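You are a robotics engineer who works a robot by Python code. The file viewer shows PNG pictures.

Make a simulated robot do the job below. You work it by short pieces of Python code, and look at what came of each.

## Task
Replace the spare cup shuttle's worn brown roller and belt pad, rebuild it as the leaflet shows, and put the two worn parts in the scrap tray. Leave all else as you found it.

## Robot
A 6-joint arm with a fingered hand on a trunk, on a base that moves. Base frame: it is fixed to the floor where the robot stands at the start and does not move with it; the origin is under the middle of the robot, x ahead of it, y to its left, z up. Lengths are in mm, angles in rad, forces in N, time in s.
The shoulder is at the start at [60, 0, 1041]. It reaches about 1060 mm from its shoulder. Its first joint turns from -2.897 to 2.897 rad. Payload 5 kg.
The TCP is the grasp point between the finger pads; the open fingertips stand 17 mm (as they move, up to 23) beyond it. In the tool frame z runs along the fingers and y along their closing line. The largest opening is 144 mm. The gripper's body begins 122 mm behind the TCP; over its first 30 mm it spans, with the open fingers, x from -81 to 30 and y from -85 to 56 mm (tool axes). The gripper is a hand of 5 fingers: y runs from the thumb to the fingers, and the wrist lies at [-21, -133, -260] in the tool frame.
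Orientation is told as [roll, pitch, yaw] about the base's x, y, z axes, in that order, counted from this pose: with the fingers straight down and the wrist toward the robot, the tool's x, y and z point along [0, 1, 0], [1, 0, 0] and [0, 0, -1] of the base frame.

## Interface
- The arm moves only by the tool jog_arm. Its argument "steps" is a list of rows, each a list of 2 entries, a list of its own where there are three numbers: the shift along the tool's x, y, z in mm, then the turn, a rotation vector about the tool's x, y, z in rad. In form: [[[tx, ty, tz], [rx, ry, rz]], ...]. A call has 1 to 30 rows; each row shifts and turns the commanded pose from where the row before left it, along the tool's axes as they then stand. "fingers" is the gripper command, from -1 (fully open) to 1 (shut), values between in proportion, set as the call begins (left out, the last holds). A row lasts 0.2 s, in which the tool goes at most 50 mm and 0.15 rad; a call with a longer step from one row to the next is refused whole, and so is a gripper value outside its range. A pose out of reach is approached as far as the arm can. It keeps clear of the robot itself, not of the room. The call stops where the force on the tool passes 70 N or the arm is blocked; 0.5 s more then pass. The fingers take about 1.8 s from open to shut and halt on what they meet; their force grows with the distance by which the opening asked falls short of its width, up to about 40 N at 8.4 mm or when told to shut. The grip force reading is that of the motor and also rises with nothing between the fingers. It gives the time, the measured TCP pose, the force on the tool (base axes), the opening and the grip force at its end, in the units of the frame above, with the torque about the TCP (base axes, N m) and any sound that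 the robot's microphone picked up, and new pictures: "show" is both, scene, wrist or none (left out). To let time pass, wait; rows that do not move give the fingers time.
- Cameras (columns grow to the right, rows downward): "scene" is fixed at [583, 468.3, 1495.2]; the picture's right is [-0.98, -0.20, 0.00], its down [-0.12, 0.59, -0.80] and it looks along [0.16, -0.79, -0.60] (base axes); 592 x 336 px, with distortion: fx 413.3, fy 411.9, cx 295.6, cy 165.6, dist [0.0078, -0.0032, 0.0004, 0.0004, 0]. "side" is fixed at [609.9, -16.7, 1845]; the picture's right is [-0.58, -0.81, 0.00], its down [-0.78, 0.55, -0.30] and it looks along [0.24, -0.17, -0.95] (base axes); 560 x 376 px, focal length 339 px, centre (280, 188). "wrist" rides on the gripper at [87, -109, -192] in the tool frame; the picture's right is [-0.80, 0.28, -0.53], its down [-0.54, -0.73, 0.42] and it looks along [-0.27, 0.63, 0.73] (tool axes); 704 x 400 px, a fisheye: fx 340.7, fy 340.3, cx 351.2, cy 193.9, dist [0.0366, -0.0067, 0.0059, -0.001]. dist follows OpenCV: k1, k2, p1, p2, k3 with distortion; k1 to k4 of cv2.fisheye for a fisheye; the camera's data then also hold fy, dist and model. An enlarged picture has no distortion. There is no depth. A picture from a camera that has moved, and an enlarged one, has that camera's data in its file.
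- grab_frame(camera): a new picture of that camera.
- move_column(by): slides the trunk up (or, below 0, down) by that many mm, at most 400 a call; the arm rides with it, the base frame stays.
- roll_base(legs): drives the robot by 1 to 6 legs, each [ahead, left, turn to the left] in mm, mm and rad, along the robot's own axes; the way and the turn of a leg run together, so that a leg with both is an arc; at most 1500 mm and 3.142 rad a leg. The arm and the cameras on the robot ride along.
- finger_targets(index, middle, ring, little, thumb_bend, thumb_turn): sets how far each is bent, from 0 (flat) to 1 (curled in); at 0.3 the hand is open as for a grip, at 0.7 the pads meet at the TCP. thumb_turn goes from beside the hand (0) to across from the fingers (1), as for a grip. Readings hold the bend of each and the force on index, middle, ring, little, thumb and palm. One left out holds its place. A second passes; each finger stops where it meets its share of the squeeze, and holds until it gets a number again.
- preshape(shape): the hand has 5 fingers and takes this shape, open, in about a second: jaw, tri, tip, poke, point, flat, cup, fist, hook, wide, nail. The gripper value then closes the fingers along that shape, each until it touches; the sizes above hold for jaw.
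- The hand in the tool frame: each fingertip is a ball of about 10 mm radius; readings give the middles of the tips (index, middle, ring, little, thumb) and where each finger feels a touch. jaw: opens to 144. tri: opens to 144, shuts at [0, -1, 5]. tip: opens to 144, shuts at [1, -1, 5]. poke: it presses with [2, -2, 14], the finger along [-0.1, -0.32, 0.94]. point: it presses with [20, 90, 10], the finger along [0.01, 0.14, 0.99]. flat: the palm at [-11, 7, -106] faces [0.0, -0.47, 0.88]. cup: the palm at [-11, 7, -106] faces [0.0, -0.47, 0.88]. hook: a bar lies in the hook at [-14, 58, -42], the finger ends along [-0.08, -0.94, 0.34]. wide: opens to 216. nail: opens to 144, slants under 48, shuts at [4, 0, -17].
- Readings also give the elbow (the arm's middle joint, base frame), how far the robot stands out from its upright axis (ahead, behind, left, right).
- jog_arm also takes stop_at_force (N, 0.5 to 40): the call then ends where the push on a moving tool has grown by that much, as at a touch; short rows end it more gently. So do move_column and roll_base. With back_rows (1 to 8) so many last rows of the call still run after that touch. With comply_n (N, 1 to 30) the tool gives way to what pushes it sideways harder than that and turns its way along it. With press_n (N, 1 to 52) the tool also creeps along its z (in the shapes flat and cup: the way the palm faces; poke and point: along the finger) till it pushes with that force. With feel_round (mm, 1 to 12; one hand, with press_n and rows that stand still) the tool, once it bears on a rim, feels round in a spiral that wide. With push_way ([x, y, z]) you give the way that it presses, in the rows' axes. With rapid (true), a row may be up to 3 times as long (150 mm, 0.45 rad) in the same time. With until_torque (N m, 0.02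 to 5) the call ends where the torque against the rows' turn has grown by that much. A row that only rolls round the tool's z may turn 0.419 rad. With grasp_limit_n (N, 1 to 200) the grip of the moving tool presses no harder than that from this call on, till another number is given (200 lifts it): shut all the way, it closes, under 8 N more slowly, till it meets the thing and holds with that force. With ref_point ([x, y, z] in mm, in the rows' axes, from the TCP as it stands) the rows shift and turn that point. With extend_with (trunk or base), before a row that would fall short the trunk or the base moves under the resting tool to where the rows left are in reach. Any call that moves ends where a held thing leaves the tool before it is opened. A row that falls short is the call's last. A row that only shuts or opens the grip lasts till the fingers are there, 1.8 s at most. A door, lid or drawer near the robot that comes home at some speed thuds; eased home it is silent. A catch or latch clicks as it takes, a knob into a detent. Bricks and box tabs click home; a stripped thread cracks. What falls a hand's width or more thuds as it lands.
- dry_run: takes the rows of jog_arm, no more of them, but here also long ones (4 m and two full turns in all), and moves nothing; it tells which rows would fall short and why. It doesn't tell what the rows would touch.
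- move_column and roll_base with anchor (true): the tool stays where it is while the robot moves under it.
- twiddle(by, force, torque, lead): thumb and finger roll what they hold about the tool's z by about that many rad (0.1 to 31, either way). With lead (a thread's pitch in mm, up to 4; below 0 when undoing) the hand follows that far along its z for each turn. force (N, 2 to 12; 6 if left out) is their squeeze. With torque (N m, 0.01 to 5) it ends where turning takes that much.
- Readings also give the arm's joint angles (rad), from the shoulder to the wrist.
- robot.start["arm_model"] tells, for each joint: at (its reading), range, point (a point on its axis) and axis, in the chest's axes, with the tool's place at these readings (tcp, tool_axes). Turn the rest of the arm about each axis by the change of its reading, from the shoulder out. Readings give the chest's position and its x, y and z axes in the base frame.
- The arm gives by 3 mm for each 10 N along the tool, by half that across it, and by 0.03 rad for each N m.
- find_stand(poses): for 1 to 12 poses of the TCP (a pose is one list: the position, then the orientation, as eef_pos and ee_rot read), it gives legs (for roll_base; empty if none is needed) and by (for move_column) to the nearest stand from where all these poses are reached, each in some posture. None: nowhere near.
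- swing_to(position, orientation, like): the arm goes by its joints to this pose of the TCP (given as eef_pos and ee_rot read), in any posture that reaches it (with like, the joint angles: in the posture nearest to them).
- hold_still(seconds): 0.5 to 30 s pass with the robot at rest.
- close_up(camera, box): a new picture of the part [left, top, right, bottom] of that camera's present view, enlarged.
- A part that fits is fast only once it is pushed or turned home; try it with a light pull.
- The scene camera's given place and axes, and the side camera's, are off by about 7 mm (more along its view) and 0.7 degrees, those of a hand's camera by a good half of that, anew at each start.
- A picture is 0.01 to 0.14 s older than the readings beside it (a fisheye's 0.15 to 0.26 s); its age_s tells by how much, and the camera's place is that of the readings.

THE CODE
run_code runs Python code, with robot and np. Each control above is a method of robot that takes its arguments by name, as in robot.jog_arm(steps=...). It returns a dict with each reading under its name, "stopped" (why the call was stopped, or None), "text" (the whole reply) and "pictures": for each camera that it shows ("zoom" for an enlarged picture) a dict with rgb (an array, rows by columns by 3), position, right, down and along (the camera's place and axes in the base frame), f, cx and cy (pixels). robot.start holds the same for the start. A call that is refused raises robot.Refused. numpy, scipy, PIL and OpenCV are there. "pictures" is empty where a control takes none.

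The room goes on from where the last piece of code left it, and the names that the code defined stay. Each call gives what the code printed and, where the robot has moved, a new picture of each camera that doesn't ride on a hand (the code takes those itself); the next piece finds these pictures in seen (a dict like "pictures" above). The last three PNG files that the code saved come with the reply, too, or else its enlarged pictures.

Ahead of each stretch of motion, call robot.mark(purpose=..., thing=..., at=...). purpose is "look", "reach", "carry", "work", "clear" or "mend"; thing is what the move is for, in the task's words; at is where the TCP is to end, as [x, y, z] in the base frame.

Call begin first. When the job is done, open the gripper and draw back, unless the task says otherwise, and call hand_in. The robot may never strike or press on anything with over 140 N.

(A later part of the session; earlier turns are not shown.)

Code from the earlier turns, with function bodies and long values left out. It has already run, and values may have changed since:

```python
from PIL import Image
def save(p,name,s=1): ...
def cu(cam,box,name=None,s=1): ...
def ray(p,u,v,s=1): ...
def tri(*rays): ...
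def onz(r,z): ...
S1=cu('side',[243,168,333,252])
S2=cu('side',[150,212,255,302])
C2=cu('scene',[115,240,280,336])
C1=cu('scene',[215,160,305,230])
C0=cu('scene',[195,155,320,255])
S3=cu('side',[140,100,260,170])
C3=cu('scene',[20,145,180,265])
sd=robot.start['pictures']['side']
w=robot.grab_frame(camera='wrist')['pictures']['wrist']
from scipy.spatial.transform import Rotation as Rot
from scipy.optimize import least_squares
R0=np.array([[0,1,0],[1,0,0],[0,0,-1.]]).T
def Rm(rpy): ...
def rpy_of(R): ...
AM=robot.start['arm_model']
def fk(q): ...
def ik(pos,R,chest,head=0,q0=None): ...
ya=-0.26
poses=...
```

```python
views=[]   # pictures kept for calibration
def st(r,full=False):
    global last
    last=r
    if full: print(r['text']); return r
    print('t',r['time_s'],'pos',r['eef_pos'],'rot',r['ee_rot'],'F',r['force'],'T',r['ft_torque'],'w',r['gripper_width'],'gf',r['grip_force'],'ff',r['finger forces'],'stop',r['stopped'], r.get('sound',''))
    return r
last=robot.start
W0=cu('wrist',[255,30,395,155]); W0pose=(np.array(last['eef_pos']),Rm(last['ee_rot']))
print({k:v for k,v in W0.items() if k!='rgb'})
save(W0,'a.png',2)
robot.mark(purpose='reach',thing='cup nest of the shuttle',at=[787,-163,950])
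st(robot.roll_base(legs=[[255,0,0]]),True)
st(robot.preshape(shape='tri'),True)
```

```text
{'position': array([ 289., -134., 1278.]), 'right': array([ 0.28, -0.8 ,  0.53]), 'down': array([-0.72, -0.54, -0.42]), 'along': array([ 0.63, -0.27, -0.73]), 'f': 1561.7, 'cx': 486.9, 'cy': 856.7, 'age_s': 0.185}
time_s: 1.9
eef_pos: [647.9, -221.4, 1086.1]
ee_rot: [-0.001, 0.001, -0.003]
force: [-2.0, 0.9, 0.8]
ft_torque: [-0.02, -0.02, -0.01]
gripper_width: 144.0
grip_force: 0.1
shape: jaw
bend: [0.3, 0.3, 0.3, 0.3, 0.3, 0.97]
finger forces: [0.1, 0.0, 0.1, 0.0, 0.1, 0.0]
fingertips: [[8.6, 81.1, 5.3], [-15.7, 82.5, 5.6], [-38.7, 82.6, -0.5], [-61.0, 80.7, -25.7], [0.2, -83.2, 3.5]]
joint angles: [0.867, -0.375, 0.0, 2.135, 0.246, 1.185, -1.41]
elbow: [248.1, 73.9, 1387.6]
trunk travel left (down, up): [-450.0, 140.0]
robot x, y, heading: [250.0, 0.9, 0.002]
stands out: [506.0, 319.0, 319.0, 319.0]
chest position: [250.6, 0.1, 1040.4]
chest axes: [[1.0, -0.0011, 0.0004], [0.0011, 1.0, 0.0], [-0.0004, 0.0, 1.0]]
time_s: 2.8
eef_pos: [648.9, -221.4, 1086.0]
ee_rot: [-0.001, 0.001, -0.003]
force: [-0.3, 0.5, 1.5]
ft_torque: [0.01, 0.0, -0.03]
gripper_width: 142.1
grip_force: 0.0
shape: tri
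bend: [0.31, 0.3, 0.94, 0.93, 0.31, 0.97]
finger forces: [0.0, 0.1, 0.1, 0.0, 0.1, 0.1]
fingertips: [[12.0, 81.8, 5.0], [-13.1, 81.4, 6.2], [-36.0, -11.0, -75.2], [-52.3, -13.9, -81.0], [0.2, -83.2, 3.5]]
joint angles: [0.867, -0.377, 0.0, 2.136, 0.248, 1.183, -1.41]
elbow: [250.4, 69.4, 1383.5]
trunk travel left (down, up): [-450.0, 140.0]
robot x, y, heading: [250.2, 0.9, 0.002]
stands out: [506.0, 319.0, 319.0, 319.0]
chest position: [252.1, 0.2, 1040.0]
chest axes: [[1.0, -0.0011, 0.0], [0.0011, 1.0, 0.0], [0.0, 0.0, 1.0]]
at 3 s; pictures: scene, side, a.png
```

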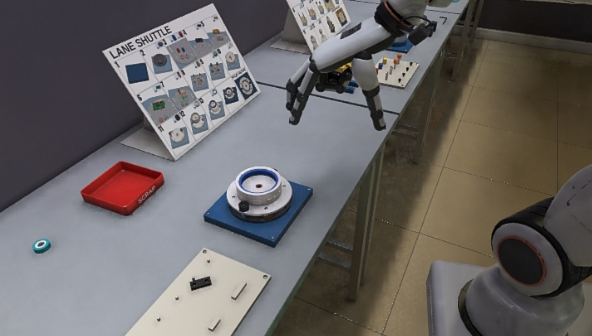

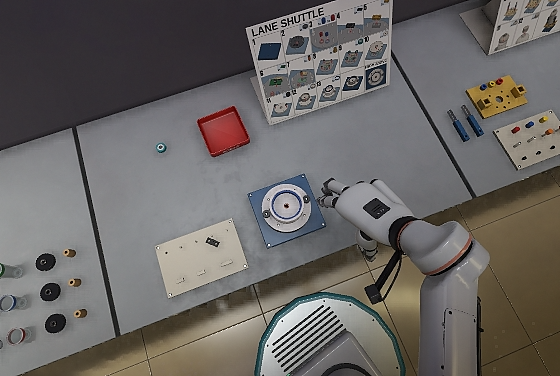

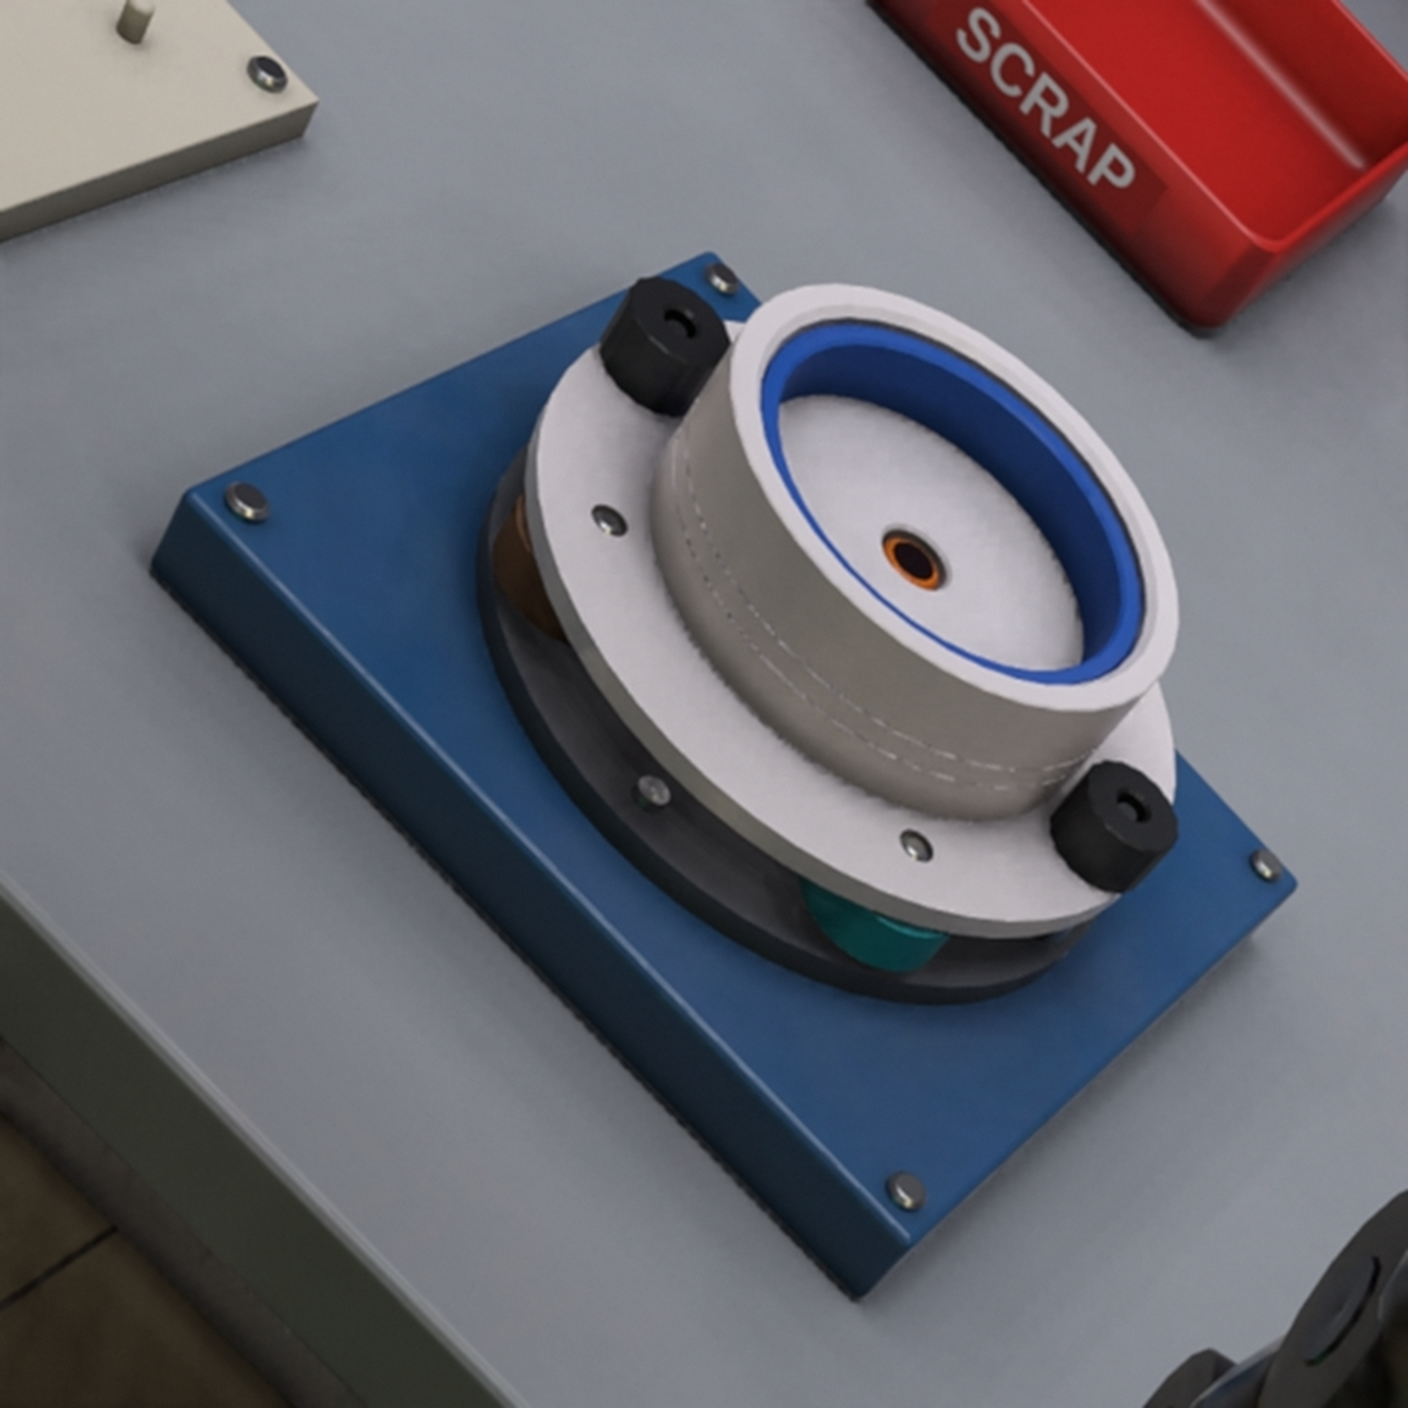

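```python
r=robot.grab_frame(camera='wrist'); print(r.keys()); w=r['pictures']['wrist']; save(w,'a.png',2)
np.set_printoptions(precision=4)
print({k:v for k,v in w.items() if k!='rgb'})
def pose(r=None):
    r=r or last
    return np.array(r['eef_pos'],float),Rm(r['ee_rot'])
for p_,ps in [(W0,W0pose),(w,pose())]:
    t,R=ps
    print(R.T@(p_['position']-t),R.T@p_['right'],R.T@p_['down'],R.T@p_['along'])
np.set_printoptions(precision=2)
```

```text
dict_keys(['stopped', 'text', 'taken', 'pictures'])
{'position': array([ 538.9, -133.4, 1277.1]), 'right': array([ 0.282 , -0.796 ,  0.5355]), 'down': array([-0.7266, -0.5417, -0.4226]), 'along': array([ 0.6265, -0.27  , -0.7311]), 'f': 340.7, 'cx': 351.2, 'cy': 193.9, 'fy': 340.3, 'dist': array([ 0.0366, -0.0067,  0.0059, -0.001 ]), 'model': 'fisheye', 'age_s': 0.193}
[  86.6975 -109.4802 -193.2774] [-0.7963  0.2846 -0.5338] [-0.5435 -0.7238  0.4249] [-0.2655  0.6285  0.7311]
[  87.4786 -110.4545 -191.0772] [-0.7957  0.2839 -0.535 ] [-0.5435 -0.7245  0.4239] [-0.2674  0.628   0.7307]
at 3 s; pictures: a.png
```

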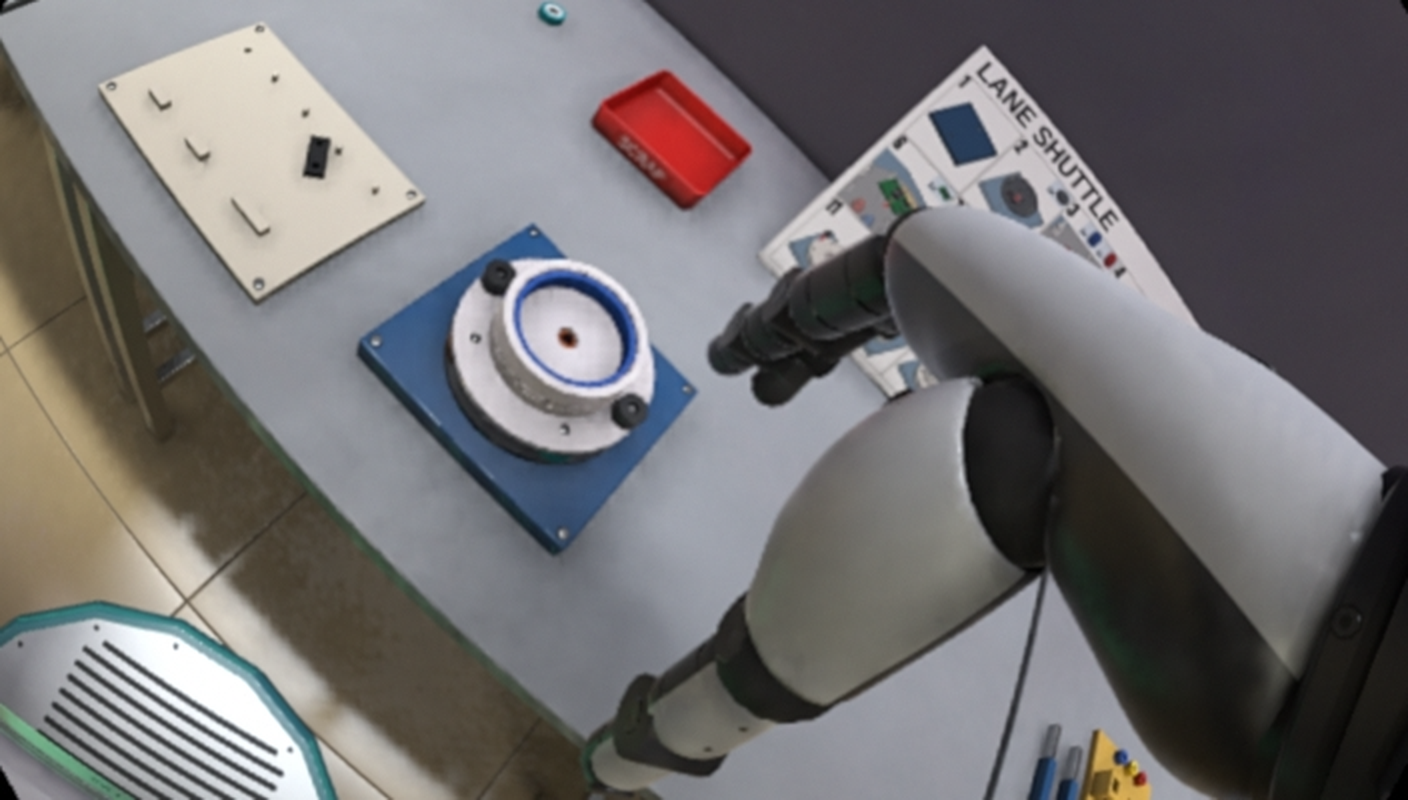

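```python
W1=cu('wrist',[175,108,352,282],'a.png',2); W1b=cu('wrist',[45,5,215,155],'b.png',2); W1pose=pose()
for p in (W1,W1b): print(p['rgb'].shape,{k:v for k,v in p.items() if k!='rgb'})
```

```text
(704, 704, 3) {'position': array([ 538.9, -133.4, 1277.1]), 'right': array([ 0.28, -0.8 ,  0.54]), 'down': array([-0.73, -0.54, -0.42]), 'along': array([ 0.63, -0.27, -0.73]), 'f': 1218.7, 'cx': 701.2, 'cy': 347.2, 'age_s': 0.193}
(704, 704, 3) {'position': array([ 538.9, -133.4, 1277.1]), 'right': array([ 0.28, -0.8 ,  0.54]), 'down': array([-0.73, -0.54, -0.42]), 'along': array([ 0.63, -0.27, -0.73]), 'f': 732.2, 'cx': 1012.7, 'cy': 708.8, 'age_s': 0.193}
at 3 s; pictures: a.png, b.png
```

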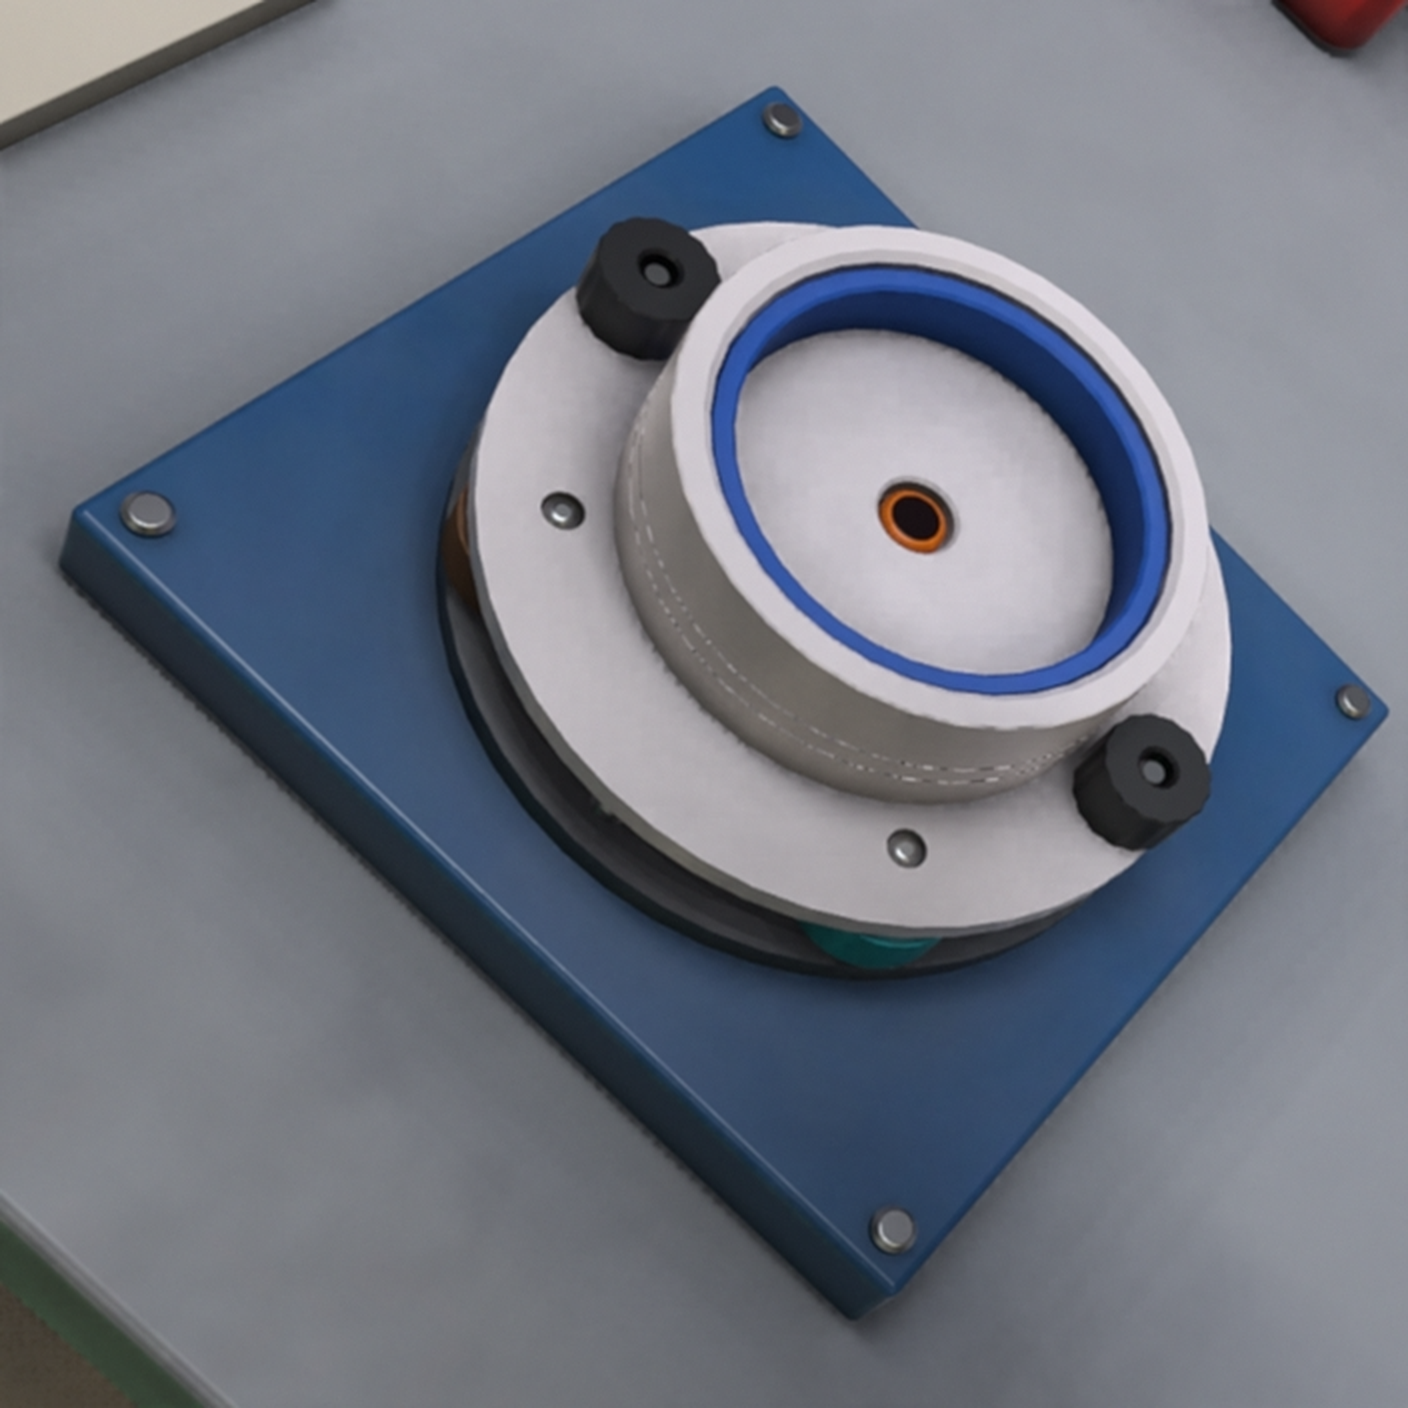

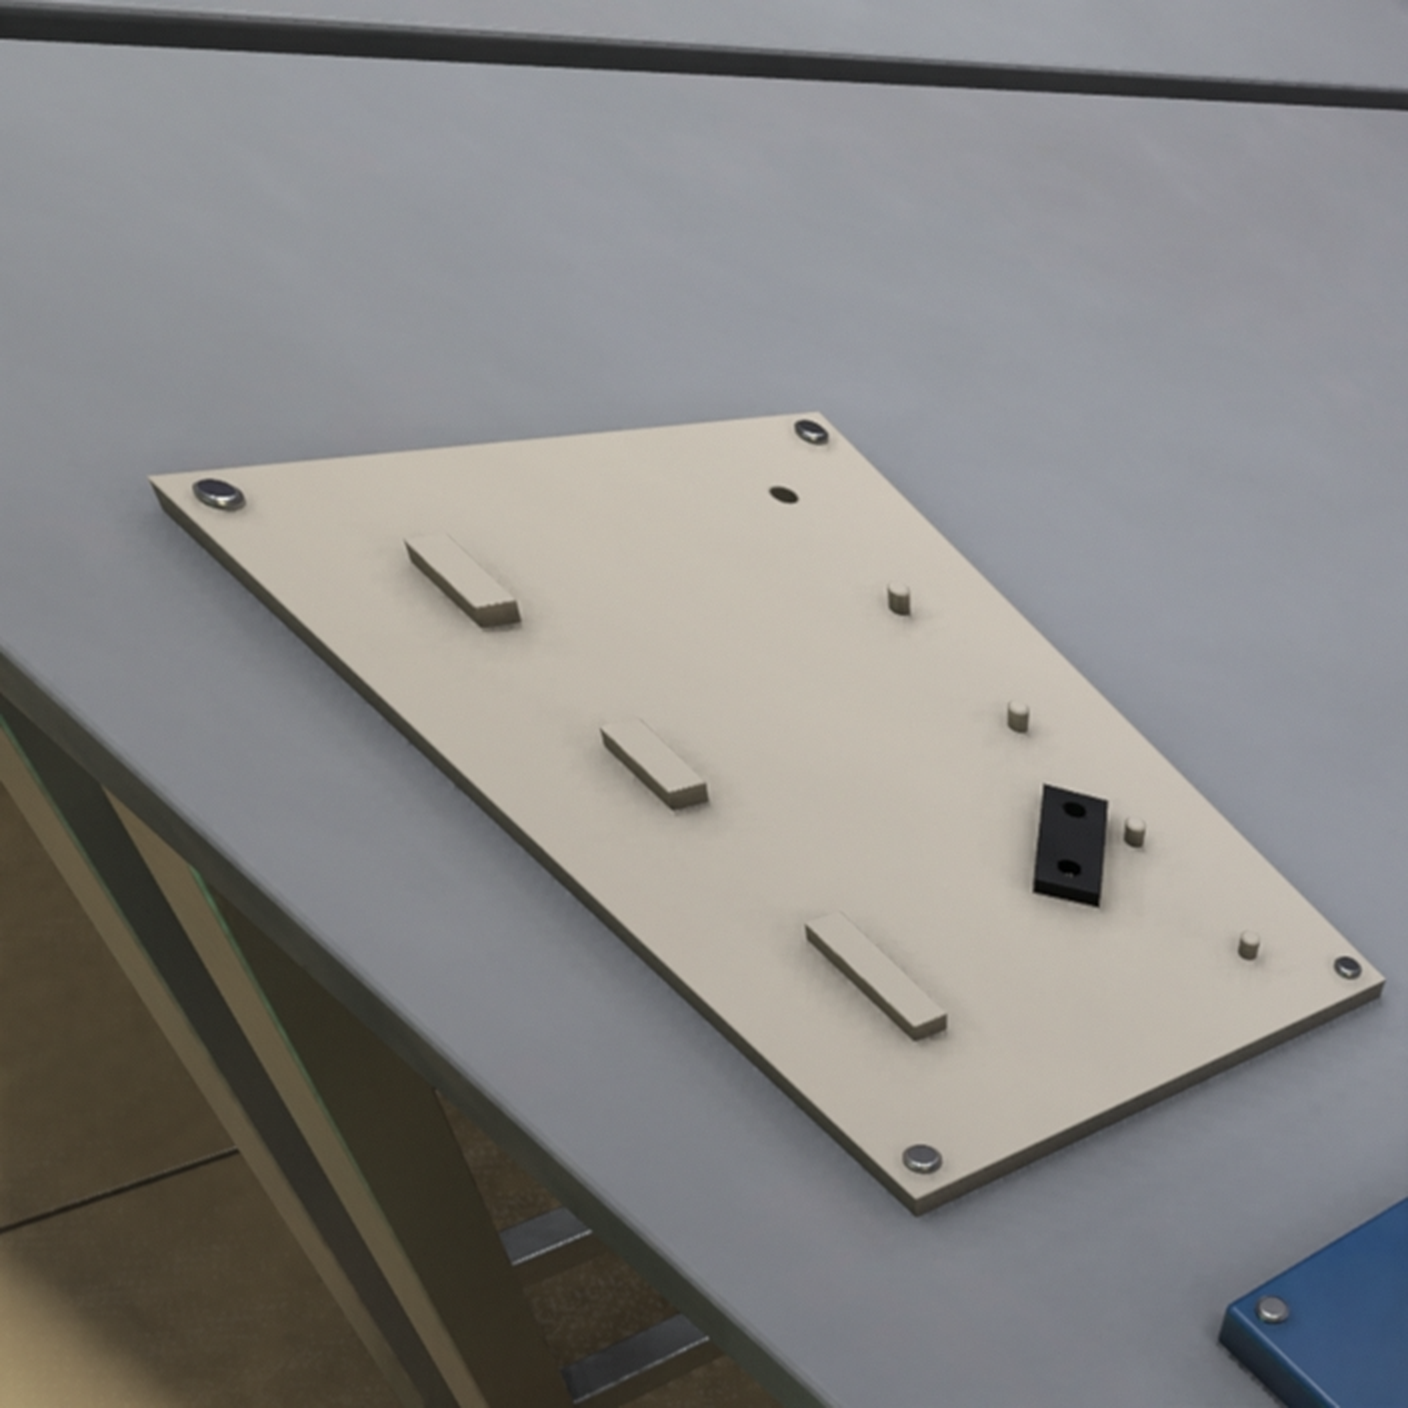

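```python
CAMS={'side':0,'scene':1,'wrist':2}
cal=np.zeros((3,6)); gcor={}; LM={}; OBS=[]
def reg(p,cam,grp=None):
    p['cam']=cam;p['grp']=grp;return p
def campose(p,cal_=None,g_=None):
    c=(cal if cal_ is None else cal_)[CAMS[p['cam']]]
    Rc=np.c_[p['right'],p['down'],p['along']]; U,_,V=np.linalg.svd(Rc); Rc=U@V
    o=np.array(p['position'],float)+Rc@c[:3]; Rc=Rc@Rot.from_rotvec(c[3:]).as_matrix()
    g=(gcor if g_ is None else g_).get(p['grp'])
    if g is not None: o=o+g[:3]; Rc=Rot.from_rotvec(g[3:]).as_matrix()@Rc
    return o,Rc
def proj(p,X,cp=None):
    o,Rc=cp or campose(p); q=(np.atleast_2d(X)-o)@Rc
    return np.c_[p['cx']+p['f']*q[:,0]/q[:,2],p['cy']+p['f']*q[:,1]/q[:,2]]
def ray(p,u,v,s=1):
    u=(u+0.5)/s-0.5; v=(v+0.5)/s-0.5
    o,Rc=campose(p); d=Rc@np.array([(u-p['cx'])/p['f'],(v-p['cy'])/p['f'],1]); return o,d/np.linalg.norm(d)
def obs(p,s,**kw):
    for n,uv in kw.items(): OBS.append((p,n,(np.array(uv)+.5)/s-.5,1.0/s*1.5))
for p in (S1,S2,S3): reg(p,'side')
for p in (C0,C1,C2,C3): reg(p,'scene')
reg(W0,'wrist','g0');reg(W1,'wrist','g1');reg(W1b,'wrist','g1')
obs(S1,2,sFL=(225,242),sNR=(875,502),sNL=(387,686),sFR=(693,73),sens=(546,340),hNL=(473,510),hNR=(708,422),hFL=(386,282),nutL=(366,408),nutR=(726,275))
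obs(C1,2,sFL=(97,503),sNR=(1053,270),sens=(583,253),hNL=(649,461),hNR=(822,250),hFL=(341,353),nutL=(436,419))
obs(C0,1,sNL=(346,273.5),sFL=(131,193),sNR=(465.5,112))
obs(S2,2,bFR=(790,77),bNR=(915,450),bNL=(289,689),bFL=(186,299),padh1=(614,240),padh2=(673,264),bhole=(259,341))
obs(C2,2,bFR=(640,76),bNR=(1062,254),padh1=(568,307),padh2=(655,283))
obs(W0,2,sNL=(248,498),sFL=(722,276),sNR=(907,1189),sFR=(1268,862),sens=(912,560),hNL=(610,520),hNR=(917,845),nutL=(680,323),nutR=(1131,806),bFR=(268,71))
obs(W1,2,sNL=(149,511),sFL=(783,118),sNR=(894,1227),sFR=(1355,699),sens=(915,519),hNL=(563,510),hNR=(907,848),nutL=(661,268),nutR=(1158,766))
obs(W1b,2,bNL=(217,491),bFL=(811,430),bFR=(1347,965),bNR=(922,1157),sNL=(1272,1307),padh1=(1074,809),padh2=(1069,867),bhole=(784,494))
obs(S3,2,roller=(193,489));obs(C3,2,roller=(263,552))
LEVEL=[['sFL','sNR','sNL','sFR'],['bFL','bNR','bNL','bFR'],['hNL','hNR','hFL'],['nutL','nutR'],['padh1','padh2']]
EXTRA=[]
def BA(verbose=True):
    global cal
    names=sorted({o[1] for o in OBS}); grps=sorted({o[0]['grp'] for o in OBS if o[0]['grp']})
    for n in names:
        if n not in LM: LM[n]=tri(*[ray(o[0],*o[2]) for o in OBS if o[1]==n])[0]
    pics={id(o[0]):o[0] for o in OBS}
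    def unp(x):
        c=x[:18].reshape(3,6)*[1,1,1,.001,.001,.001]; k=18
        g={n:x[k+6*i:k+6*i+6]*[1,1,1,.001,.001,.001] for i,n in enumerate(grps)}; k+=6*len(grps)
        L={n:x[k+3*i:k+3*i+3] for i,n in enumerate(names)}
        return c,g,L
    def f(x,detail=False):
        c,g,L=unp(x); cps={k:campose(p,c,g) for k,p in pics.items()}
        r=[(proj(p,L[n],cps[id(p)])[0]-uv)/sg for p,n,uv,sg in OBS]
        if detail: return r
        r+= [(c/np.array([[6,6,8,.01,.01,.01]]*2+[[3.5,3.5,4,.006,.006,.006]])).ravel()]
        r+= [v/([.7]*3+[.001]*3 if n!='g0' else [1.5]*3+[.002]*3) for n,v in g.items()]
        for lv in LEVEL:
            z=np.array([L[n][2] for n in lv if n in L]); r.append((z-z.mean())/.1)
        for e in EXTRA: r.append(np.atleast_1d(e(c,g,L)))
        return np.concatenate(r)
    x0=np.r_[(cal/[1,1,1,.001,.001,.001]).ravel(),np.concatenate([gcor.get(n,np.zeros(6))/[1,1,1,.001,.001,.001] for n in grps]),np.concatenate([LM[n] for n in names])]
    s=least_squares(f,x0,loss='soft_l1',f_scale=2)
    cal,g,L=unp(s.x); gcor.update(g); LM.update(L)
    if verbose:
        print('cal',cal*[1,1,1,1e3,1e3,1e3]); [print(n,v*[1,1,1,1e3,1e3,1e3]) for n,v in g.items()]
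        sd_=np.sqrt(np.diag(np.linalg.inv(s.jac.T@s.jac))); k=18+6*len(grps)
        print('sd wrist',sd_[12:18])
        for i,n in enumerate(names): print(n,L[n],sd_[k+3*i:k+3*i+3])
        rr=f(s.x,True); print('rms',np.sqrt(np.mean(np.square(rr))),[(o[0]['cam'],o[0]['grp'],o[1],r_) for o,r_ in zip(OBS,rr) if np.linalg.norm(r_)>2.5])
BA()
```

```text
cal [[-0.64 -2.55 -0.8   3.41 -5.12  4.74]
 [ 0.31  2.11 -2.52 -2.99 -7.7  -0.02]
 [ 0.21  0.68 -0.1  -2.17 -0.82 -0.21]]
g0 [ 0.48  0.16 -0.5  -0.37  0.24 -0.11]
g1 [-0.12 -0.06  0.1   0.09  0.    0.01]
sd wrist [2.95 3.05 3.39 3.05 2.98 3.16]
bFL [918.24 191.65 892.55] [4.4  4.03 4.38]
bFR [863.44 -13.87 892.56] [4.11 3.54 4.38]
bNL [789.64 226.34 892.56] [3.88 3.97 4.38]
bNR [734.63  20.61 892.56] [3.6  3.41 4.38]
bhole [892.39 179.09 890.97] [4.29 3.95 4.51]
hFL [ 842.92 -136.11  928.12] [4.01 3.57 4.22]
hNL [ 768.06 -116.25  928.11] [3.7  3.43 4.22]
hNR [ 748.04 -191.26  928.12] [3.71 3.54 4.22]
nutL [ 810.92 -106.65  940.53] [3.83 3.46 4.17]
nutR [ 780.45 -220.92  940.53] [3.82 3.64 4.17]
padh1 [850.65  64.38 896.73] [4.02 3.58 4.35]
padh2 [832.16  52.78 896.72] [3.94 3.54 4.35]
roller [1182.58   32.55  892.09] [5.95 4.2  4.72]
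sFL [ 890.35 -104.6   903.79] [4.24 3.62 4.34]
sFR [ 848.5 -262.3  903.8] [4.21 3.89 4.34]
sNL [742.69 -65.03 903.81] [3.64 3.39 4.34]
sNR [ 700.47 -222.75  903.79] [3.64 3.6  4.34]
sens [ 795.3  -163.65  942.12] [3.82 3.52 4.18]
rms 0.3214205005640775 []
at 3 s; pictures: none, as the robot has not moved
```

```python
from PIL import ImageDraw
GN=[1]
def newgrp():
    GN[0]+=1; return 'g%d'%GN[0]
def grp(): return 'g%d'%GN[0]
def shot(cam,box):
    p=cu(cam,[int(round(b)) for b in box]); p['pose']=pose(); p['tips']=np.array(last['fingertips']); return reg(p,cam,grp() if cam=='wrist' else None)
BASEP={'scene':dict(f=413.3,cx=295.6,cy=165.6,W=592,H=336),'side':dict(f=339.4,cx=280,cy=188,W=560,H=376)}
def rawuv(cam,X):
    if cam=='wrist':
        t,R=pose(); Rc=R@np.array([[-0.796,0.2842,-0.5344],[-0.5435,-0.7242,0.4244],[-0.2665,0.6282,0.7309]]).T; o=t+R@[87,-109.5,-192]
        q=(np.atleast_2d(X)-o)@Rc; rr=np.hypot(q[:,0],q[:,1]); th=np.arctan2(rr,q[:,2]); td=th*(1+.0366*th**2-.0067*th**4+.0059*th**6-.001*th**8)
        return np.c_[351.2+340.7*td*q[:,0]/rr,193.9+340.3*td*q[:,1]/rr]
    p=dict(robot.start['pictures'][cam]); reg(p,cam); return proj(p,X)
def look(cam,X,rad):
    # enlarged picture round the point X, rad mm to each side
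    X=np.array(X,float); pts=X+rad*np.r_[np.eye(3),-np.eye(3)]; uv=rawuv(cam,pts); c=rawuv(cam,X)[0]; h=np.linalg.norm(uv-c,axis=1).max()
    W,H=(704,400) if cam=='wrist' else (BASEP[cam]['W'],BASEP[cam]['H'])
    return shot(cam,[max(0,c[0]-h),max(0,c[1]-h),min(W,c[0]+h),min(H,c[1]+h)])
def circ(c,r,n=72,a0=0,a1=2*np.pi):
    a=np.linspace(a0,a1,n); return np.array(c)+r*np.c_[np.cos(a),np.sin(a),0*a]
def ball(p,c,r):
    o,_=campose(p); d=(c-o)/np.linalg.norm(c-o); a=np.cross(d,[0,0,1.]); a/=np.linalg.norm(a); b=np.cross(d,a); t=np.linspace(0,2*np.pi,40)
    return c+r*(np.outer(np.cos(t),a)+np.outer(np.sin(t),b))
def show(p,name,curves=(),pts=(),s=2,gamma=1,col=(255,255,0)):
    a=np.asarray(p['rgb']).astype(float)/255
    im=Image.fromarray((a**gamma*255).astype(np.uint8)); im=im.resize((int(im.width*s),int(im.height*s)),Image.LANCZOS); d=ImageDraw.Draw(im)
    for c in curves:
        uv=(proj(p,c)+.5)*s-.5
        d.line([tuple(x) for x in uv],fill=col,width=1)
    for X in pts:
        u,v=(proj(p,X)[0]+.5)*s-.5; d.line([u-5,v,u+5,v],fill=(255,0,0)); d.line([u,v-5,u,v+5],fill=(255,0,0))
    if name: im.save(name)
    return im
def tipsW(r=None):
    r=r or last; t,R=pose(r); return t+np.array(r['fingertips'])@R.T
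T=tipsW()
pa=look('scene',(T[0]+T[4])/2+[0,0,10],110); show(pa,'a.png',[ball(pa,T[i],10) for i in (0,1,4)],T[[0,1,4]],gamma=.6)
pb=look('wrist',T[0]+[0,-10,5],40); show(pb,'b.png',[ball(pb,T[i],10) for i in (0,1,4)],T[[0,1,4]],gamma=.6,s=1.5)
pc=look('side',(T[0]+T[4])/2+[0,0,10],110); show(pc,'c.png',[ball(pc,T[i],10) for i in (0,1,4)],T[[0,1,4]],gamma=.6)
```

```text
at 3 s; pictures: a.png, b.png, c.png
```

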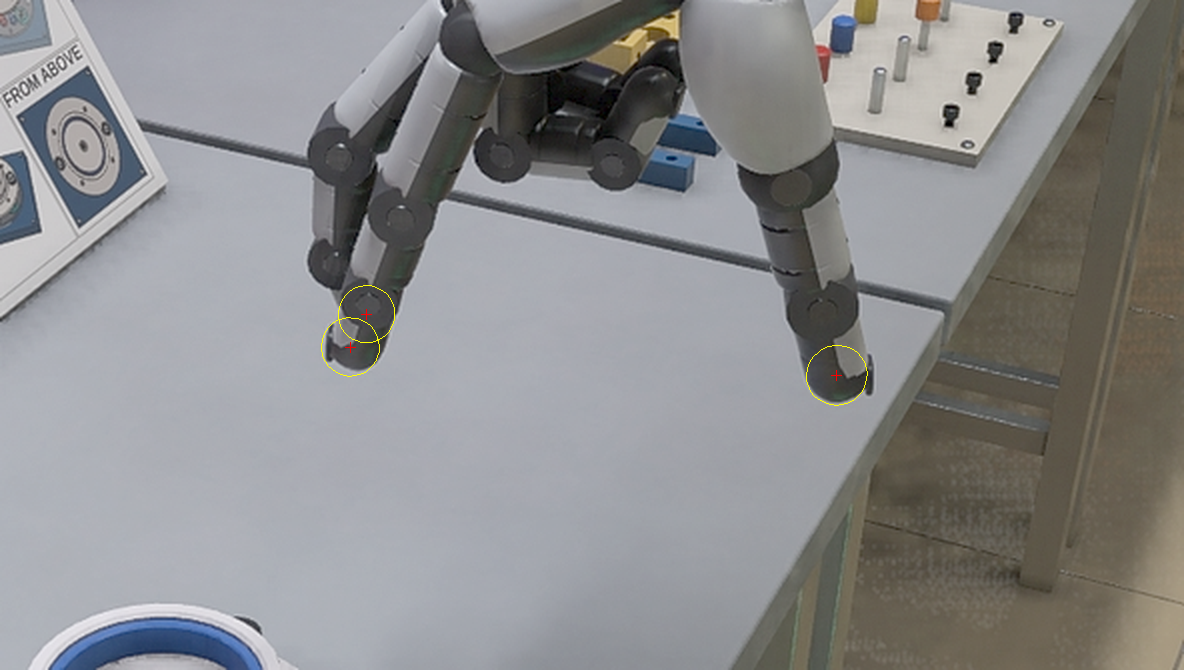

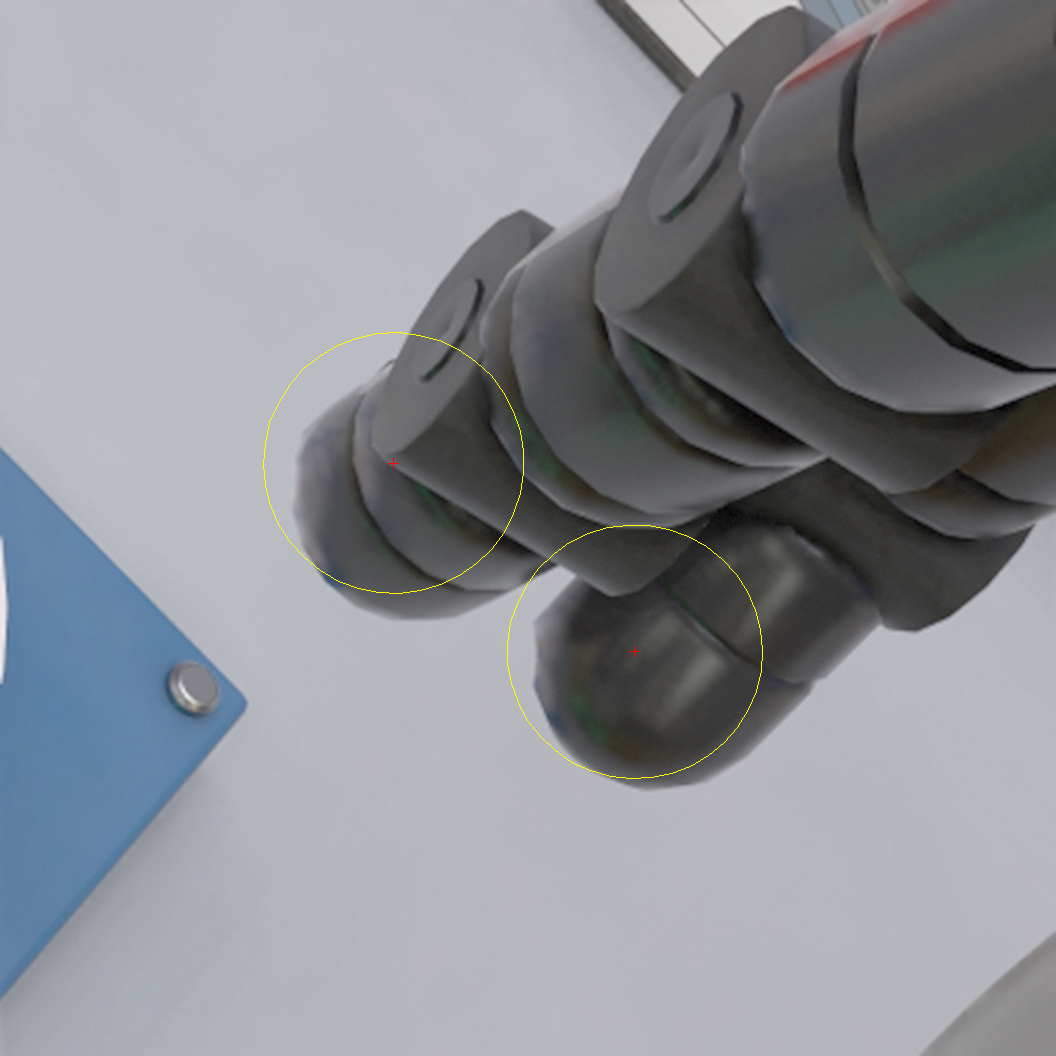

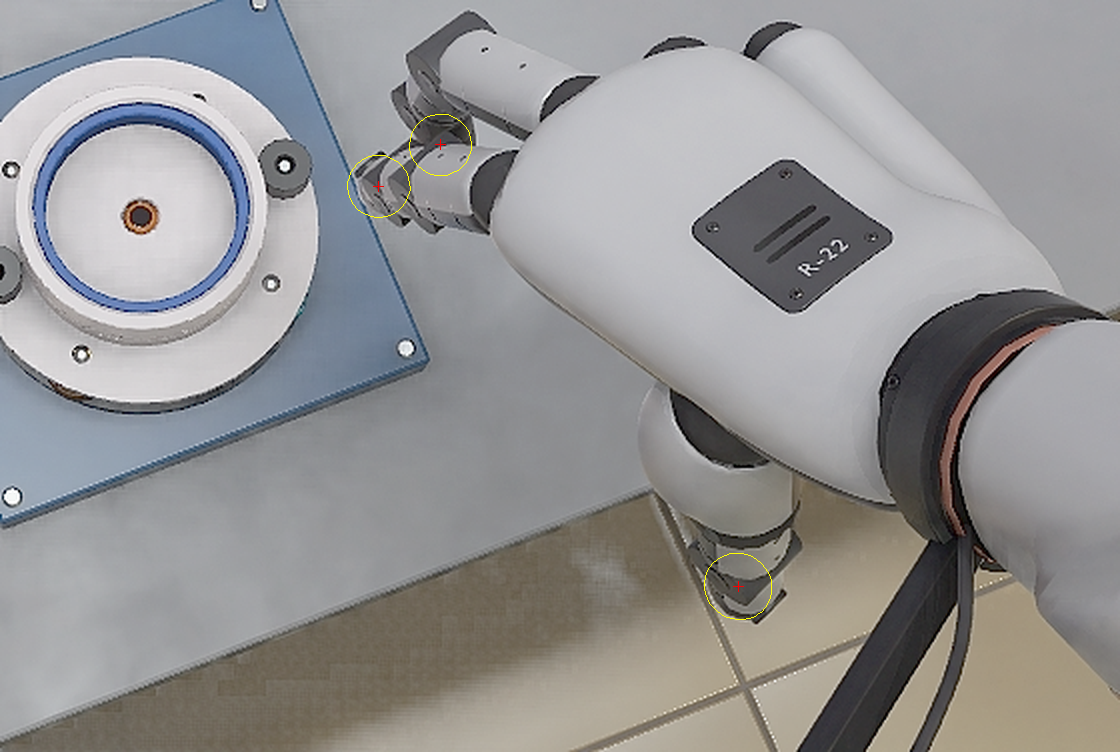

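```python
from scipy.ndimage import map_coordinates, gaussian_filter
MP=np.array([87.1,-109.4,-192.1]); MR=np.array([[-0.796,0.2842,-0.5344],[-0.5435,-0.7242,0.4244],[-0.2665,0.6282,0.7309]]).T
U,_,V=np.linalg.svd(MR); MR=U@V
def wtip(p,X,uv,s,sig=1.0):
    uv=(np.array(uv)+.5)/s-.5; X=np.array(X,float)
    def e(c,g,L):
        o=MP+MR@c[2,:3]; Rc=MR@Rot.from_rotvec(c[2,3:]).as_matrix(); q=(X-o)@Rc
        return (np.array([p['cx'],p['cy']])+p['f']*q[:2]/q[2]-uv)*q[2]/p['f']/sig
    EXTRA.append(e)
def ftip(p,X,uv,s,sig=1.2):
    uv=(np.array(uv)+.5)/s-.5; X=np.array(X,float)
    def e(c,g,L):
        cp=campose(p,c,g); return (proj(p,X,cp)[0]-uv)*np.linalg.norm(X-cp[0])/p['f']/sig
    EXTRA.append(e)
ft=np.array(last['fingertips'])
wtip(pb,ft[0],(412,503),1.5); wtip(pb,ft[1],(650,673),1.5)
ftip(pa,T[0],(355,345),2); ftip(pa,T[4],(836,374),2)
BA()
def edges(p,X,k=6,pol=0,thr=4,sm=1.0):
    # for the points of a 3-D curve: the nearest strong edge along the picture normal
    if 'sm' not in p: p['sm']=[gaussian_filter(np.asarray(p['rgb'])[:,:,c].astype(float),sm) for c in range(3)]
    uv=proj(p,X); tg=np.gradient(uv,axis=0); tg/=np.linalg.norm(tg,axis=1)[:,None]; nr=np.c_[tg[:,1],-tg[:,0]]
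    ss=np.arange(-k,k+.01,.25); P=uv[:,None,:]+ss[None,:,None]*nr[:,None,:]
    I=np.stack([map_coordinates(ch,[P[...,1],P[...,0]],order=1,mode='nearest') for ch in p['sm']],-1)
    G=np.gradient(I,.25,axis=1); g=np.linalg.norm(G,axis=2)/1.73
    if pol: g=g*(np.sign(G.sum(2))==pol)
    g=gaussian_filter(g,(0,2)); j=np.argmax(g*np.exp(-.5*(ss/(1.2*k))**2),axis=1); H,W=p['rgb'].shape[:2]
    ok=(g[np.arange(len(j)),j]>thr)&(j>0)&(j<len(ss)-1)&(uv[:,0]>k)&(uv[:,0]<W-k)&(uv[:,1]>k)&(uv[:,1]<H-k)
    return ok,uv+ss[j][:,None]*nr,nr
def fit(model,x0,sig,ks=(8,4,2.5),thr=3,verbose=True):
    # model(x) -> list of (picture, curve[, polarity])
    x=np.array(x0,float); x0=x.copy(); sig=np.array(sig,float)
    for k in ks:
        E=[edges(m[0],m[1],k,m[2] if len(m)>2 else 0,thr) for m in model(x)]
        def f(y):
            r=[((proj(m[0],m[1])-e[1])*e[2]).sum(1)[e[0]] for m,e in zip(model(x0+y*sig),E)]
            return np.concatenate(r+[y*.7])
        s=least_squares(f,(x-x0)/sig,loss='cauchy',f_scale=.8); x=x0+s.x*sig
    rr=s.fun[:-len(x)]
    if verbose: print('fit',x,'n',len(rr),'med',round(float(np.median(abs(rr))),2),'sd',np.sqrt(np.diag(np.linalg.inv(s.jac.T@s.jac)))*sig*1.5)
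    return x
sC=np.mean([LM[n] for n in('sFL','sFR','sNL','sNR')],0); print(sC)
zc=LM['hNL'][2]
o=[onz(ray(W1,673,440,2),zc+z) for z in (22,26,30)]; print([np.hypot(*(q-sC)[:2]) for q in o],[np.hypot(*(onz(ray(W1,1208,540,2),zc+z)-sC)[:2]) for z in (22,26,30)])
nest0=fit(lambda x:[(p,circ(x[:3],x[3],120)) for p in (W1,W0,C1)],[sC[0],sC[1],zc+27,45.5],[3,3,5,3],ks=(10,5,2.5))
cov0=fit(lambda x:[(p,circ(x[:3],x[3],120)) for p in (W1,W0,C1)],[sC[0],sC[1],zc,69],[3,3,1,3],ks=(6,3,2))
nL=fit(lambda x:[(p,circ(x[:3],x[3],60)) for p in (W1,W0,C1,S1)],[*LM['nutL'],10],[1,1,1,2],ks=(4,2),thr=1.5)
show(W1,'a.png',[circ(nest0[:3],nest0[3]),circ(cov0[:3],cov0[3]),circ(nL[:3],nL[3]),circ([*nest0[:2],zc],nest0[3])],s=1.5)
```

```text
cal [[-1.38 -2.09 -1.8   2.66 -6.63  4.58]
 [-0.26  2.23 -5.51 -4.32 -7.83 -0.85]
 [-1.58 -0.26 -0.76 -1.25 -1.44 -0.2 ]]
g0 [ 0.52 -0.02 -0.41 -0.57  0.26 -0.09]
g1 [-0.01 -0.1   0.25  0.06 -0.13 -0.  ]
sd wrist [1.03 1.08 1.75 2.79 2.79 3.02]
bFL [918.54 194.65 892.57] [2.51 2.37 1.87]
bFR [863.71 -11.19 892.57] [1.88 1.56 1.86]
bNL [789.75 229.28 892.57] [2.15 2.38 1.87]
bNR [734.73  23.21 892.57] [1.46 1.52 1.86]
bhole [892.63 182.02 891.03] [2.43 2.29 2.17]
hFL [ 843.2  -133.56  928.13] [1.6  1.42 1.63]
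hNL [ 768.25 -113.76  928.12] [1.3  1.28 1.63]
hNR [ 748.23 -188.82  928.13] [1.19 1.29 1.63]
nutL [ 811.17 -104.13  940.54] [1.45 1.33 1.61]
nutR [ 780.67 -218.48  940.53] [1.31 1.36 1.61]
padh1 [850.88  67.13 896.75] [1.94 1.75 1.88]
padh2 [832.36  55.5  896.74] [1.84 1.7  1.88]
roller [1183.33   35.48  891.83] [3.67 2.4  2.45]
sFL [ 890.68 -101.98  903.78] [1.85 1.49 1.75]
sFR [ 848.79 -259.79  903.79] [1.66 1.58 1.75]
sNL [742.85 -62.5  903.8 ] [1.32 1.32 1.75]
sNR [ 700.64 -220.33  903.78] [1.09 1.34 1.75]
sens [ 795.54 -161.17  942.12] [1.36 1.31 1.61]
rms 0.3212037292905653 []
[ 795.74 -161.15  903.79]
[np.float64(43.901339264689895), np.float64(45.18736163712501), np.float64(46.61975851008202)] [np.float64(52.523472304333396), np.float64(50.07581896570352), np.float64(47.77236355995678)]
fit [ 792.62 -159.99  958.28   43.36] n 299 med 0.73 sd [0.19 0.17 0.2  0.08]
fit [ 795.82 -161.27  927.95   68.73] n 303 med 0.26 sd [0.1  0.07 0.12 0.05]
fit [ 811.24 -103.9   940.33   10.34] n 234 med 0.45 sd [0.15 0.1  0.15 0.07]
at 3 s; pictures: a.png
```

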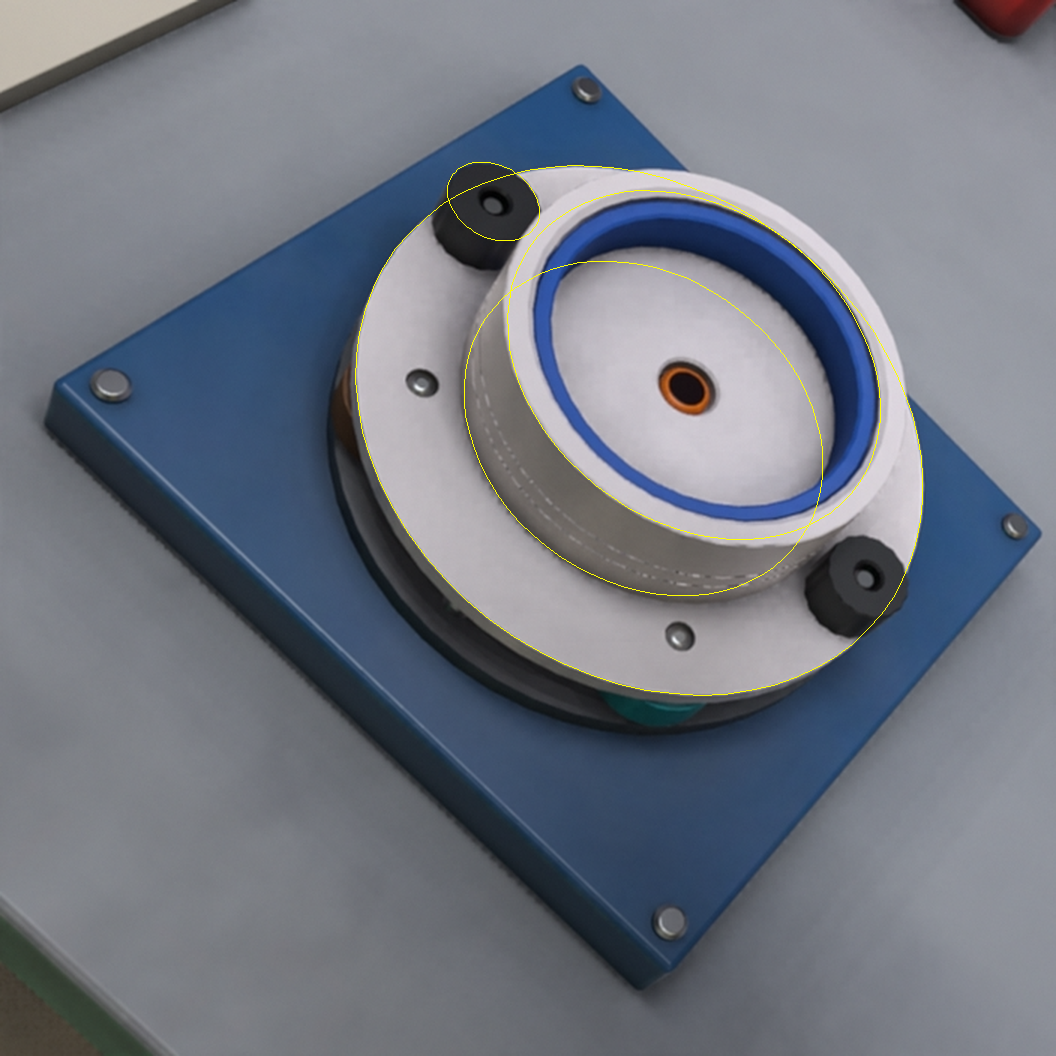

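```python
nest0=fit(lambda x:[(p,circ(x[:3],x[3],120)) for p in (W1,W0,C1)],[sC[0],sC[1],zc+31,47.2],[1,1,2,2],ks=(5,2.5))
YAW=np.arctan2(*(LM['sFL']+LM['sFR']-LM['sNL']-LM['sNR'])[[1,0]]); print('yaw',YAW)
from scipy.interpolate import CubicSpline, PchipInterpolator
def Ryaw(y,roll=0,pitch=0): return Rm([roll,pitch,y])
def rows_to(wps,start=None,v=45,w=.13,acc=14,vend=None,round_=25):
    # wps: list of (pos,R or None); a rounded path with eased ends, as rows in the tool's axes
    p0,Ra=start or pose(); P=[np.array(p0,float)]; Rs=[Ra]
    for p,R in wps: P.append(np.array(p,float)); Rs.append(Rs[-1] if R is None else R)
    rv=[Rot.from_matrix(R@Ra.T).as_rotvec() for R in Rs]; K=v/w
    Q=[np.r_[p,r*K] for p,r in zip(P,rv)]
    dense=[Q[0]]
    for i in range(1,len(Q)-1):
        a,b=Q[i-1]-Q[i],Q[i+1]-Q[i]; la,lb=np.linalg.norm(a),np.linalg.norm(b); d=min(round_,.45*la,.45*lb)
        A,B=Q[i]+a/la*d,Q[i]+b/lb*d
        for t in np.linspace(0,1,9): dense.append((1-t)**2*A+2*t*(1-t)*Q[i]+t*t*B)
    dense.append(Q[-1]); D=np.array(dense); dd=np.diff(D,axis=0)
    s=np.r_[0,np.cumsum(np.maximum(np.linalg.norm(dd[:,:3],axis=1),np.linalg.norm(dd[:,3:],axis=1)))]; L=s[-1]
    g=np.linspace(0,L,800); m=(g[1:]+g[:-1])/2; vv=np.minimum(v,np.sqrt(2*acc*np.minimum(m,L-m))+.5)
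    tt=np.r_[0,np.cumsum(np.diff(g)/vv)]; n=max(1,int(np.ceil(tt[-1]))); si=np.interp(np.linspace(0,tt[-1],n+1),tt,g)
    X=np.stack([np.interp(si,s,D[:,k]) for k in range(6)],1); rows=[]
    for a,b in zip(X[:-1],X[1:]):
        R1=Rot.from_rotvec(a[3:]/K).as_matrix()@Ra; R2=Rot.from_rotvec(b[3:]/K).as_matrix()@Ra
        rows.append([(R1.T@(b[:3]-a[:3])).round(3).tolist(),Rot.from_matrix(R1.T@R2).as_rotvec().round(5).tolist()])
    return rows
ZR=[[0,0,0],[0,0,0]]
def jog(rows,full=False,**kw):
    r=robot.jog_arm(steps=rows,**kw); newgrp(); st(r,full)
    extra=[l for l in r['text'].split('\n') if not any(l.startswith(k) for k in robot.start.keys())]
    if extra and not full: print('  >>',extra)
    return r
def go(*wps,start=None,v=45,w=.13,acc=14,round_=25,still=0,**kw):
    rows=rows_to(list(wps),start,v,w,acc,round_=round_)+[ZR]*still
    return jog(rows,**kw)
def fv(width): return float(np.clip(1-2*width/144,-1,1))
RS=Ryaw(YAW)
robot.mark(purpose='reach',thing='cup nest of the shuttle',at=[795.8,-161.2,950])
go(([795.8,-161.2,1040],RS),([795.8,-161.2,990],RS),round_=40,fingers=fv(124))
print(last['fingertips'])
W2=look('wrist',[795.8,-161.2,930],125); T=tipsW()
show(W2,'a.png',[circ(nest0[:3],nest0[3]),circ(cov0[:3],cov0[3])]+[ball(W2,T[i],9.5) for i in (0,1,4)],[LM[n] for n in LM])
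```

```text
fit [ 795.8  -161.2   959.23   47.14] n 356 med 0.25 sd [0.11 0.07 0.1  0.05]
yaw -0.260654038245649
t 5.4 pos [796.2, -162.0, 990.2] rot [0.004, 0.002, -0.259] F [-0.4, -0.3, 0.1] T [0.01, 0.01, 0.01] w 125.2 gf 0.1 ff [0.1, 0.1, 0.0, 0.0, 0.0, 0.0] stop None 
  >> ["joints allow a turn about the tool's z of: [0.0, 0.0]"]
[[13.1, 72.3, 6.2], [-13.4, 72.2, 5.5], [-34.9, -10.3, -78.8], [-52.1, -10.6, -87.2], [-0.2, -74.0, 4.0]]
at 5 s; pictures: scene, side, a.png
```

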